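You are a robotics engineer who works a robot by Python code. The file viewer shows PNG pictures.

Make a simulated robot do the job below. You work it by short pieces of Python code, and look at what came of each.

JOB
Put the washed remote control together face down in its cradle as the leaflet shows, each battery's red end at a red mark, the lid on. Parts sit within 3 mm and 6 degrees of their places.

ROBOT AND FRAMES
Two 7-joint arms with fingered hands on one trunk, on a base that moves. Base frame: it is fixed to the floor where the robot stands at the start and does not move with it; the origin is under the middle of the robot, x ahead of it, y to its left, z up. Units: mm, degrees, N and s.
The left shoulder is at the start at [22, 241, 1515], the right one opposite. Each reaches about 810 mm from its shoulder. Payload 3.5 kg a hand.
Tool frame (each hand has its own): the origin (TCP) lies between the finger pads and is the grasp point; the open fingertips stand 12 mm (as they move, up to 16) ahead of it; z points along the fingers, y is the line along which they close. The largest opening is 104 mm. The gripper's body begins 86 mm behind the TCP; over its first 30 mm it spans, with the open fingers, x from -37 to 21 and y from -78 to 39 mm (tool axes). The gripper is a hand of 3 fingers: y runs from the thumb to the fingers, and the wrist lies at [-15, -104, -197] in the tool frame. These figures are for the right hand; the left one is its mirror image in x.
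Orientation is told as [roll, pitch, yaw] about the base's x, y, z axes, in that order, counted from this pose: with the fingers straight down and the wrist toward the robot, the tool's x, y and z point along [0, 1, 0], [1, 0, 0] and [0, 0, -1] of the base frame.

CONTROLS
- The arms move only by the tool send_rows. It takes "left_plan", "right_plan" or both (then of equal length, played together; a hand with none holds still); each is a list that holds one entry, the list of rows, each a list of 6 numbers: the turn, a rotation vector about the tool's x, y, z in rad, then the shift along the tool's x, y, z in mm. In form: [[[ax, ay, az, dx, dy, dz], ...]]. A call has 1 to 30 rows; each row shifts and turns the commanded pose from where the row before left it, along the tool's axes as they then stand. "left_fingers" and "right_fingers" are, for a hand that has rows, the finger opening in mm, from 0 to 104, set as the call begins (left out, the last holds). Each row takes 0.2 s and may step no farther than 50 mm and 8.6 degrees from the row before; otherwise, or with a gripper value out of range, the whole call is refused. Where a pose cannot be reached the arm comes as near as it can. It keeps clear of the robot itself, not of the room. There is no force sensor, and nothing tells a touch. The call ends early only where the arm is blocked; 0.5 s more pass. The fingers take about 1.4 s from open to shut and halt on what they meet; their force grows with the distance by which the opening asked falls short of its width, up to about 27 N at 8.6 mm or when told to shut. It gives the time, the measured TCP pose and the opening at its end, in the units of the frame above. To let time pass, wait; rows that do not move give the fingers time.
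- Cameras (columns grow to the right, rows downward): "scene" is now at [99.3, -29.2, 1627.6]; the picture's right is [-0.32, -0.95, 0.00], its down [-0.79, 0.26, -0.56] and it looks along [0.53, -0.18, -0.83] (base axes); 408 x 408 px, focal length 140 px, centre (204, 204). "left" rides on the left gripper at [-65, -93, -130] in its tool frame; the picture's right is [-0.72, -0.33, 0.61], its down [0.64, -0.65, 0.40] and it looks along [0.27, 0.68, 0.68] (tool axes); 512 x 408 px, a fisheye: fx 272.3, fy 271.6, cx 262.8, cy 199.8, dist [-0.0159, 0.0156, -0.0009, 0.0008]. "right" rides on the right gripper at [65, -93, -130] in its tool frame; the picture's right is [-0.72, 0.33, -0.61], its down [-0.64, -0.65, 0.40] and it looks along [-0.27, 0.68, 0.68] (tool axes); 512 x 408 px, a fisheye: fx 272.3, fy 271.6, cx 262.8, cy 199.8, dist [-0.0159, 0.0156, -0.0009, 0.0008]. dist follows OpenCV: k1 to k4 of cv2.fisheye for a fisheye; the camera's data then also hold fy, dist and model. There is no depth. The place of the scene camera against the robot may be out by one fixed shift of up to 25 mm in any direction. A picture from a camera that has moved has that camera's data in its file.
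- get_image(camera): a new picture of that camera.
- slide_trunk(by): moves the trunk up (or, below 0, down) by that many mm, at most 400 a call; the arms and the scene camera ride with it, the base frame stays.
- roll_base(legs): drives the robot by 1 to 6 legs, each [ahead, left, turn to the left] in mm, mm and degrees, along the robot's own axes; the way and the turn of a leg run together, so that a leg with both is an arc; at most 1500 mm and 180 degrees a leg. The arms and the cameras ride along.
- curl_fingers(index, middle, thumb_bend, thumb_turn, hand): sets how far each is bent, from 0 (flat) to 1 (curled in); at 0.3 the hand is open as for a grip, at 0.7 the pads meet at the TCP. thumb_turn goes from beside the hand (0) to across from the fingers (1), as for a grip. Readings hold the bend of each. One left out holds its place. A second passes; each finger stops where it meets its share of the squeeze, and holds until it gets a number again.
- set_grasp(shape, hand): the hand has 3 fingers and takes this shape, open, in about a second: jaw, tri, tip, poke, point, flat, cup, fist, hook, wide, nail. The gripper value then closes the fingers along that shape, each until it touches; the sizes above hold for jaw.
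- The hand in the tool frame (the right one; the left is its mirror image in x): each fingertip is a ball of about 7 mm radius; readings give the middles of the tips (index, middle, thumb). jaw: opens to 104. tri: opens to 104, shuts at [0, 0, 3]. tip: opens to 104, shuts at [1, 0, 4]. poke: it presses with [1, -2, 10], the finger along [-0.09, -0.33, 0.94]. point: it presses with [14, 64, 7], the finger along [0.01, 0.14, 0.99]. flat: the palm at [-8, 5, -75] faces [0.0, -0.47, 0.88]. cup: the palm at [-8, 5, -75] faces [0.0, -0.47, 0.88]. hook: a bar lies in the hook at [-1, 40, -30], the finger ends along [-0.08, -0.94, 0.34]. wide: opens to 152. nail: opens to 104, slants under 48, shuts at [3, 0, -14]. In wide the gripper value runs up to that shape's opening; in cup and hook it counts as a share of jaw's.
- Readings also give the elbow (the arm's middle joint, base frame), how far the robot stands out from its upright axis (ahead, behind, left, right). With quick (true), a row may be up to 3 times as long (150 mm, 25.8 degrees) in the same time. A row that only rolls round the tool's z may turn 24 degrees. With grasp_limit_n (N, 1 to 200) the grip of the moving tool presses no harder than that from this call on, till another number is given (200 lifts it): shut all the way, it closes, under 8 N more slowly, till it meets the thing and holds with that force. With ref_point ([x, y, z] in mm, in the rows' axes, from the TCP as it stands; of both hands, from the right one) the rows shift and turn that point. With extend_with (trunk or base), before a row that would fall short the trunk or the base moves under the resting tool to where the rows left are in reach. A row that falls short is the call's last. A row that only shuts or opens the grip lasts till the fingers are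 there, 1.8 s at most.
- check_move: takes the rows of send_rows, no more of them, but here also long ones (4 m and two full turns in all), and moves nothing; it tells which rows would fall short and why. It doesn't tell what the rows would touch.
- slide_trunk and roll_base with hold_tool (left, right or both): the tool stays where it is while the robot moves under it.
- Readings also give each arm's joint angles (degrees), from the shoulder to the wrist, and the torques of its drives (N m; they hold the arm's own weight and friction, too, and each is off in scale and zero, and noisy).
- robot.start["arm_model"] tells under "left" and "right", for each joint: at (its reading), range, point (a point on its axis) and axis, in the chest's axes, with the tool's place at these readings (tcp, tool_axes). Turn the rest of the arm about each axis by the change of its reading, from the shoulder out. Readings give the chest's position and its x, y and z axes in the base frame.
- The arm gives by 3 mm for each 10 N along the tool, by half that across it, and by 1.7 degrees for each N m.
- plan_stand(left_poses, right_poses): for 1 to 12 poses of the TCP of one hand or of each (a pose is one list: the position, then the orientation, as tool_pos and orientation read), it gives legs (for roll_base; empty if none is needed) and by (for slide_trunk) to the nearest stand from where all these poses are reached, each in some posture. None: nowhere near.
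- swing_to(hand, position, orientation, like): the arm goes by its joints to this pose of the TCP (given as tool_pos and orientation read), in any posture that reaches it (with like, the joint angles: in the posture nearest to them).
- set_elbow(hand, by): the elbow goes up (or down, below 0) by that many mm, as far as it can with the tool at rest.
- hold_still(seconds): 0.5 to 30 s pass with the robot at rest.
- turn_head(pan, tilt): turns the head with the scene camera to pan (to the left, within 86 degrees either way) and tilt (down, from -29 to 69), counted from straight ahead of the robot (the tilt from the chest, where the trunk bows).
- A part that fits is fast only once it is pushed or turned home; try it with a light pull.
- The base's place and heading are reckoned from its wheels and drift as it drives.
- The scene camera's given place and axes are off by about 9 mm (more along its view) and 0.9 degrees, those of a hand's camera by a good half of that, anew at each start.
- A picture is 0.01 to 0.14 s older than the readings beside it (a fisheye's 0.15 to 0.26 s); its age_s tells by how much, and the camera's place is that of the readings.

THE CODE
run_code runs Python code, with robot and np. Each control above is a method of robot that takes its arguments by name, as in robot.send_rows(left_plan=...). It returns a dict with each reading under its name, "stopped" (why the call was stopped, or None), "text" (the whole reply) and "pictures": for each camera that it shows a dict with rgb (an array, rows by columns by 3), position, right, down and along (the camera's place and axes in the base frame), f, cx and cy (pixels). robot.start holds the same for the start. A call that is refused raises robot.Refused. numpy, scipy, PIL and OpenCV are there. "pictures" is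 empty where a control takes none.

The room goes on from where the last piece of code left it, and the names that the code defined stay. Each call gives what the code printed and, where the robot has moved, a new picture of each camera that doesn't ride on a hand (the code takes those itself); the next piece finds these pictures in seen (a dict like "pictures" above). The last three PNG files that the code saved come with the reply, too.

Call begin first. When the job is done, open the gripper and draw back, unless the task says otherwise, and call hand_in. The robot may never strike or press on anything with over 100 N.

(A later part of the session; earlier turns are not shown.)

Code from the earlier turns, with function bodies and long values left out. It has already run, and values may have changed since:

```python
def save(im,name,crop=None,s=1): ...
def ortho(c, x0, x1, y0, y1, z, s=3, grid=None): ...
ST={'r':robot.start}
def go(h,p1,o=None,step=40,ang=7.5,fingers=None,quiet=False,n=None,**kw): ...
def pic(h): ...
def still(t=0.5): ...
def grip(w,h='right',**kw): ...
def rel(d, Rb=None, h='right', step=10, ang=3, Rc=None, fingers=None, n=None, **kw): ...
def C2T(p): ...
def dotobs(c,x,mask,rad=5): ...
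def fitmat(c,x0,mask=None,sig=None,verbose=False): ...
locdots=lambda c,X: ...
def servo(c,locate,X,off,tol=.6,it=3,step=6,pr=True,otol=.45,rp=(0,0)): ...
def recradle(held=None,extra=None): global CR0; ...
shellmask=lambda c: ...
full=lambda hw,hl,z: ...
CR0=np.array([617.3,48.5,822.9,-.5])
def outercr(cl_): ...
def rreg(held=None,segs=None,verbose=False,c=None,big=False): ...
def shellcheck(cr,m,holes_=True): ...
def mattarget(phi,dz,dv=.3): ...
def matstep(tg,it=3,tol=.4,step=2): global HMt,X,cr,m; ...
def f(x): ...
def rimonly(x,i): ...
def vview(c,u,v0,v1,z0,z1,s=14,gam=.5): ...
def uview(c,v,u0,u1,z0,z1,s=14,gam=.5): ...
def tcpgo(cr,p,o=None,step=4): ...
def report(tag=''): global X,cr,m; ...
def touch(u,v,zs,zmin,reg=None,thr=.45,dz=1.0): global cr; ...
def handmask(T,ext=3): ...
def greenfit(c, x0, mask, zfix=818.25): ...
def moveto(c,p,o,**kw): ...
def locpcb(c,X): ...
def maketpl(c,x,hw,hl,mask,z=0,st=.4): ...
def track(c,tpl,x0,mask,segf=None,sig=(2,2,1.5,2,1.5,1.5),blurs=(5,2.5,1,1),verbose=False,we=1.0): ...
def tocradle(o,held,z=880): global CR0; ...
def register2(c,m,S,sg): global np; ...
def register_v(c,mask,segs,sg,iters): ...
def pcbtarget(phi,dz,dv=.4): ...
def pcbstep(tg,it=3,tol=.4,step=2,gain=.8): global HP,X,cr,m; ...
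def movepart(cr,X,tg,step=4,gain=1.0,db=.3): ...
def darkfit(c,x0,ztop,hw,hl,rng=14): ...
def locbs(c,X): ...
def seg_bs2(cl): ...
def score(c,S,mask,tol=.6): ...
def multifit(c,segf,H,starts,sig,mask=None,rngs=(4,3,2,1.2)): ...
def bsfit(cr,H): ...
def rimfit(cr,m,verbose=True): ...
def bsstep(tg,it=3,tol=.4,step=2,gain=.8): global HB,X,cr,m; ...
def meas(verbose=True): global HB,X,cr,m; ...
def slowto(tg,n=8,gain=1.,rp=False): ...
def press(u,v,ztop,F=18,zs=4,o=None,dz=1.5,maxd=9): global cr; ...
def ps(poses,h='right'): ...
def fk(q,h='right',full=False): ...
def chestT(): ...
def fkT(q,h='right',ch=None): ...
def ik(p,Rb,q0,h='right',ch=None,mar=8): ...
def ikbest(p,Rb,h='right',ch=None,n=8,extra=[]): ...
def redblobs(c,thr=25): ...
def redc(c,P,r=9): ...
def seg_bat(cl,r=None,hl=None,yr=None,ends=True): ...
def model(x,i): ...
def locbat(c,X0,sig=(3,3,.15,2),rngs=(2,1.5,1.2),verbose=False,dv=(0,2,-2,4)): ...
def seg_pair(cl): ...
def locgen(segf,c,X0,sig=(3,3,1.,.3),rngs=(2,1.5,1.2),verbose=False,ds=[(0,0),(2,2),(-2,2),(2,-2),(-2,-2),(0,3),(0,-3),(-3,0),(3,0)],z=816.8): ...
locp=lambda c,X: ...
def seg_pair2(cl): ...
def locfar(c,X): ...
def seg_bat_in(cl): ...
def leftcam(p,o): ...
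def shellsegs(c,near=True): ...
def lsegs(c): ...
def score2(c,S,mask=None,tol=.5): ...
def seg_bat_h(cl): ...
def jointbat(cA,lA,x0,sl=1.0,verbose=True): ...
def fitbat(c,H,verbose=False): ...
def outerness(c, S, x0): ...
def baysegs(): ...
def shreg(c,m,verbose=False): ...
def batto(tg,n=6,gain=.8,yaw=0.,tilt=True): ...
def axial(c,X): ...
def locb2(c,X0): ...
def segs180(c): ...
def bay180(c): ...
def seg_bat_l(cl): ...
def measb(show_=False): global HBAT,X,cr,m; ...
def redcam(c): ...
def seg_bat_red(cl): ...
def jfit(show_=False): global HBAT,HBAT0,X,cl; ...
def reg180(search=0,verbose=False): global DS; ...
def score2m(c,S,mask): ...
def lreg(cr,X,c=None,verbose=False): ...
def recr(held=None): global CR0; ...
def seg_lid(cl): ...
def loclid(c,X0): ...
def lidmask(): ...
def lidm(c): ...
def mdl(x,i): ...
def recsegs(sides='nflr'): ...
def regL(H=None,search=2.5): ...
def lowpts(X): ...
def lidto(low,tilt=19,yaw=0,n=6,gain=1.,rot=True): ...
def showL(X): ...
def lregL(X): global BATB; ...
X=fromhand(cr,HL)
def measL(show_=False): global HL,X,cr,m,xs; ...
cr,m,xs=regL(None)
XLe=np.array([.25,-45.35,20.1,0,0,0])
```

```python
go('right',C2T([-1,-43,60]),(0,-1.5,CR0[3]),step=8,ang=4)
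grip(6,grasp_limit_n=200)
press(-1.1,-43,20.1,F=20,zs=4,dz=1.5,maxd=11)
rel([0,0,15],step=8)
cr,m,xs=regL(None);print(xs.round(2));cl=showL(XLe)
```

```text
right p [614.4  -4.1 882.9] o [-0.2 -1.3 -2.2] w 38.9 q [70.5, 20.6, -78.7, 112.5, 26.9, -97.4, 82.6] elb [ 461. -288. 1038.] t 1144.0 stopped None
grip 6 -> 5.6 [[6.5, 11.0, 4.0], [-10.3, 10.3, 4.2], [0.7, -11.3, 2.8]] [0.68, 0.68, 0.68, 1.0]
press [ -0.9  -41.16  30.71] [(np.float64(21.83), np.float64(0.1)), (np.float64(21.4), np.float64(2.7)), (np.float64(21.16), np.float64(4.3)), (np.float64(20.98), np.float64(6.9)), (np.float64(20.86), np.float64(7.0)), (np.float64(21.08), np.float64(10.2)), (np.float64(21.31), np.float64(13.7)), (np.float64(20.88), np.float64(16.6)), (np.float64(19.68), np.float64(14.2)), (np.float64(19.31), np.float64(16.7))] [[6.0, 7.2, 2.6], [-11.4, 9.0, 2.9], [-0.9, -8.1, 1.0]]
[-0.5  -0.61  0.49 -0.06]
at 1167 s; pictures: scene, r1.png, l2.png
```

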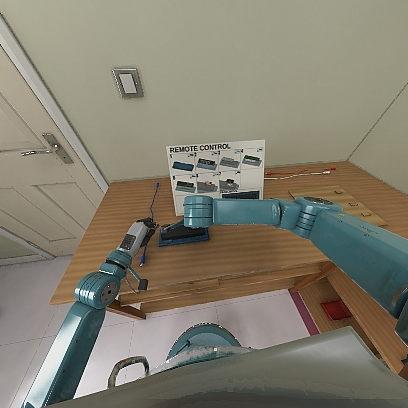

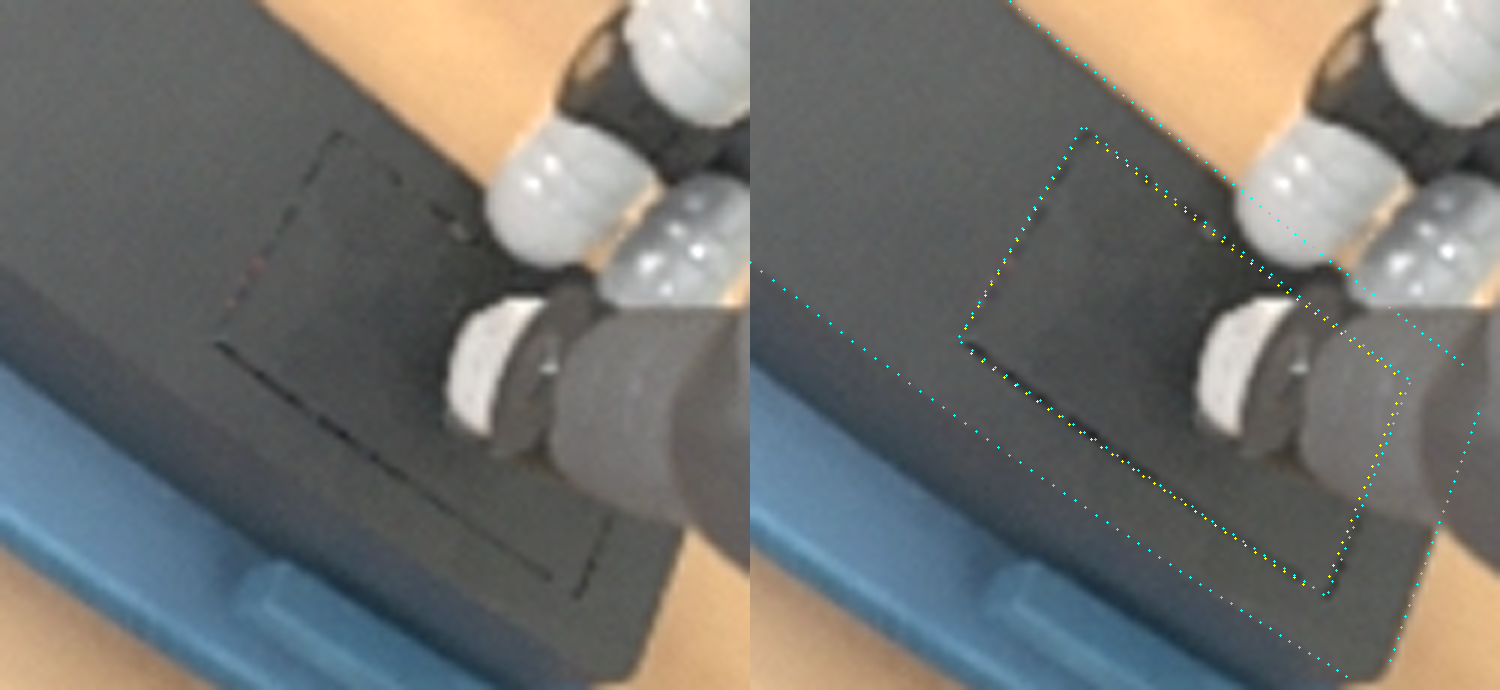

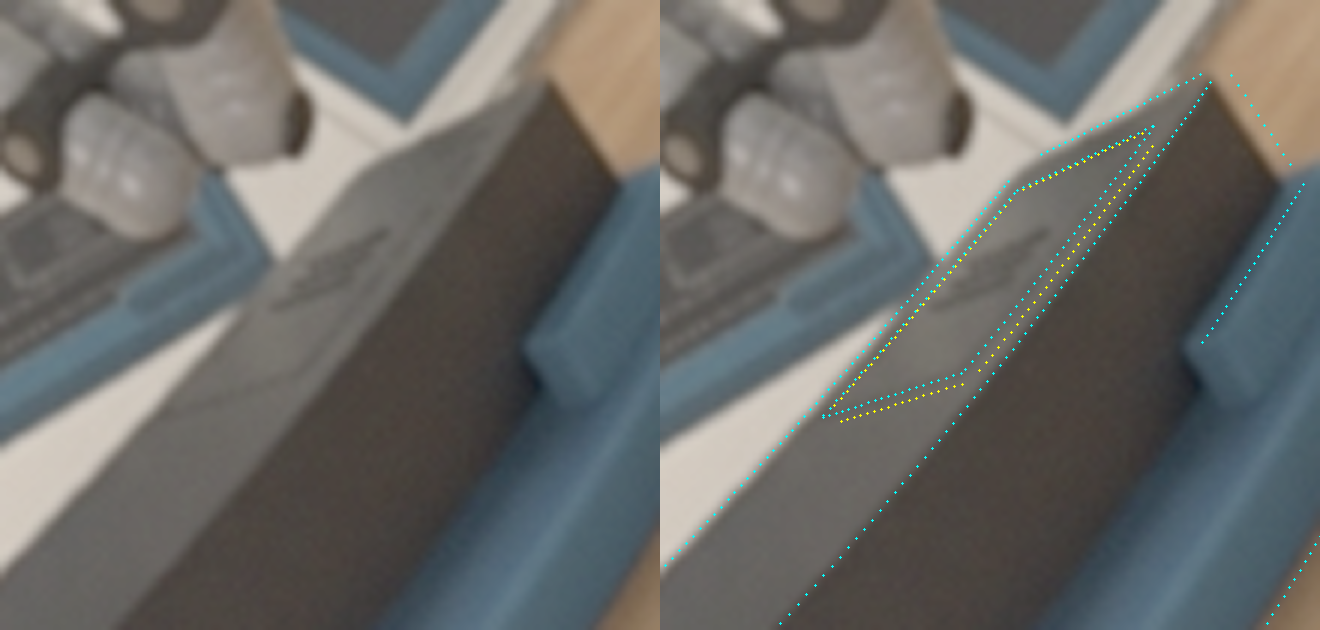

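```python
rel([0,0,20],step=10);grip(70)
go('left',(560,330,930),(0,-50,-35),step=20)
go('right',(640,-70,895),(0,0,-2),step=20)
cr,m,xs=regL(None);print(xs.round(2))
im=np.clip(ortho(cr,-50,50,-110,110,20.2,s=6,grid=None)*1.5,0,255);save(im,'top.png')
l=pic('left');save(((l['rgb']/255.)**.7*255),'l.png',(330,100,512,330),4)
go('right',(520,-230,960),(0,0,0),step=25,fingers=90)
go('left',(500,380,960),(0,-40,-30),step=25,fingers=90)
still(2);s=pic('scene');save(s,'s.png',(60,120,408,320),4)
```

```text
grip 70 -> 70.8 [[6.3, 41.7, 4.2], [-11.8, 41.5, 3.5], [0.7, -42.6, 3.2]] [0.43, 0.43, 0.43, 0.99]
left p [559.1 330.7 928.9] o [ -0.3 -50.1 -34.9] w 0.0 q [-47.1, 74.4, 19.2, 122.0, 45.4, 23.4, 13.5] elb [ 162.  569. 1111.] t 1172.2 stopped None
right p [641.  -69.4 895. ] o [ 0.1 -0.1 -1.9] w 70.8 q [71.8, 31.9, -74.3, 114.0, 33.0, -90.8, 75.2] elb [ 447. -345. 1057.] t 1173.5 stopped None
[-0.12 -0.68  0.55 -0.11]
right p [ 539.3 -204.6  948.4] o [-0.3  0.3 -0.2] w 90.3 q [69.2, 66.8, -64.5, 144.0, 46.5, -87.1, 72.2] elb [ 332. -478. 1115.] t 1176.0 stopped None
  !! right hand out of reach, approached as far as the arm can: row 8 (row 8: joint 4 at its end (1 is at the shoulder); short by 13.0 mm and 0.0 degrees)
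left p [500.5 379.6 960.2] o [ -0.1 -40.1 -30.1] w 90.1 q [-67.6, 55.1, 52.9, 133.1, -25.1, 15.8, 87.6] elb [  61.  535. 1120.] t 1177.3 stopped None
at 1179 s; pictures: scene, top.png, l.png, s.png
```

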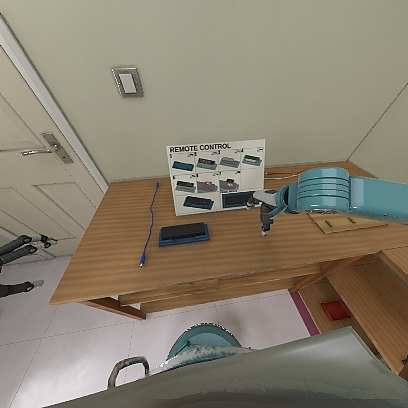

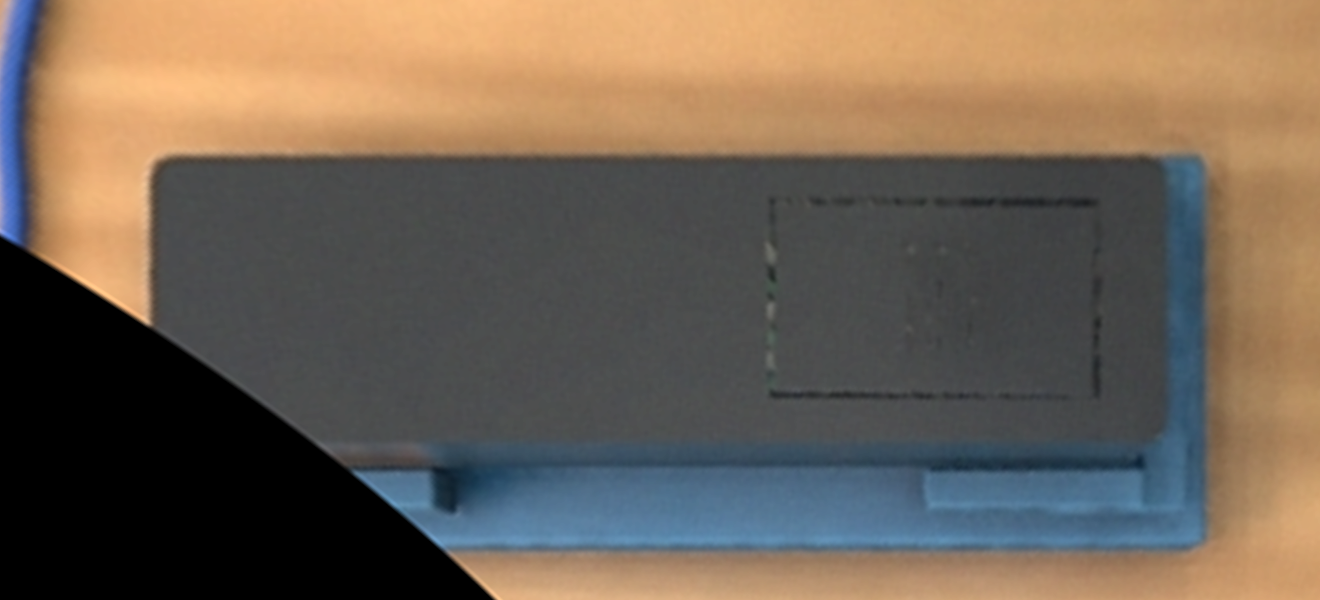

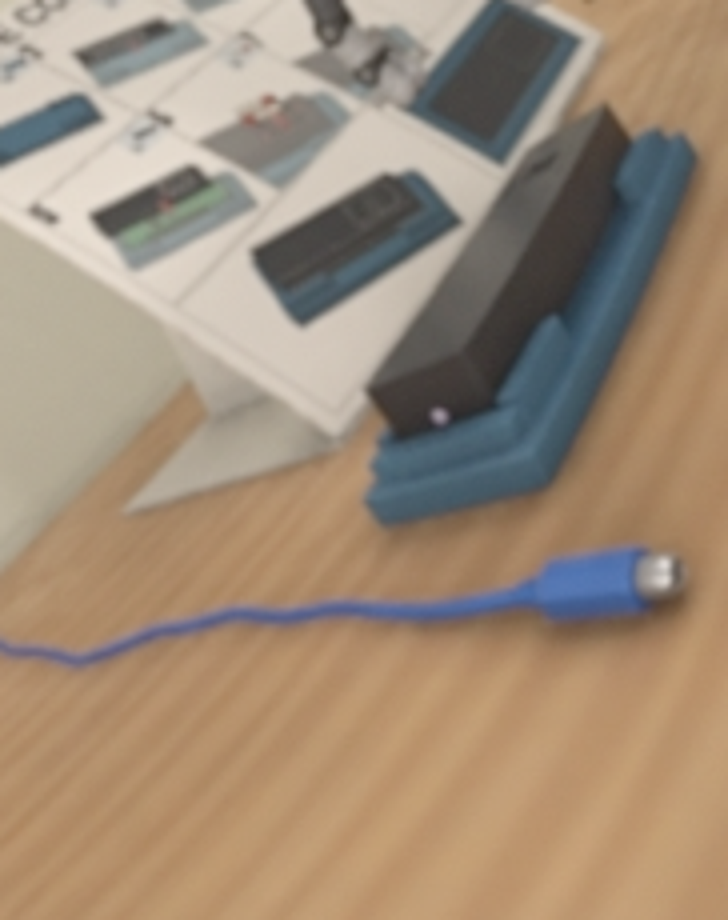

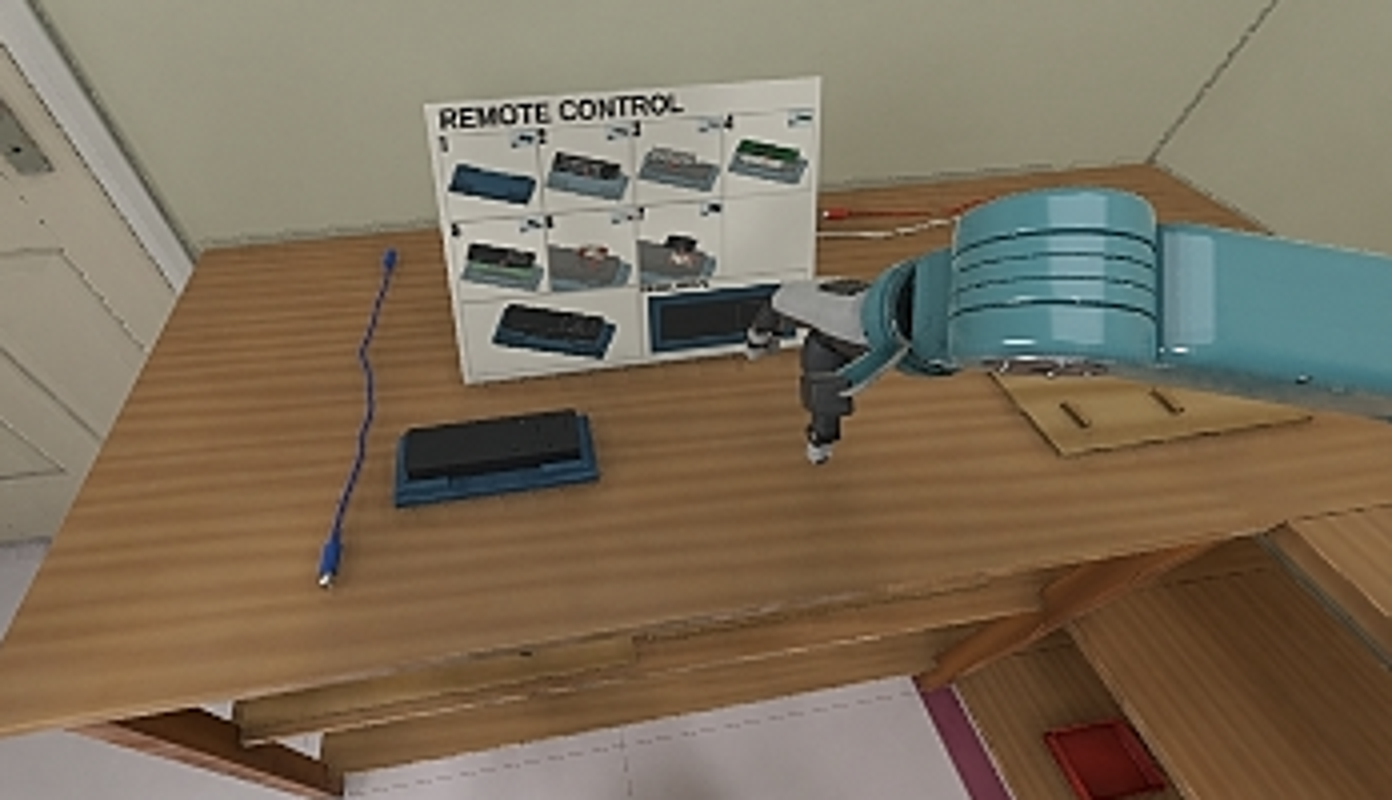

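Request:
hand_in()

```text
Handed in.
```

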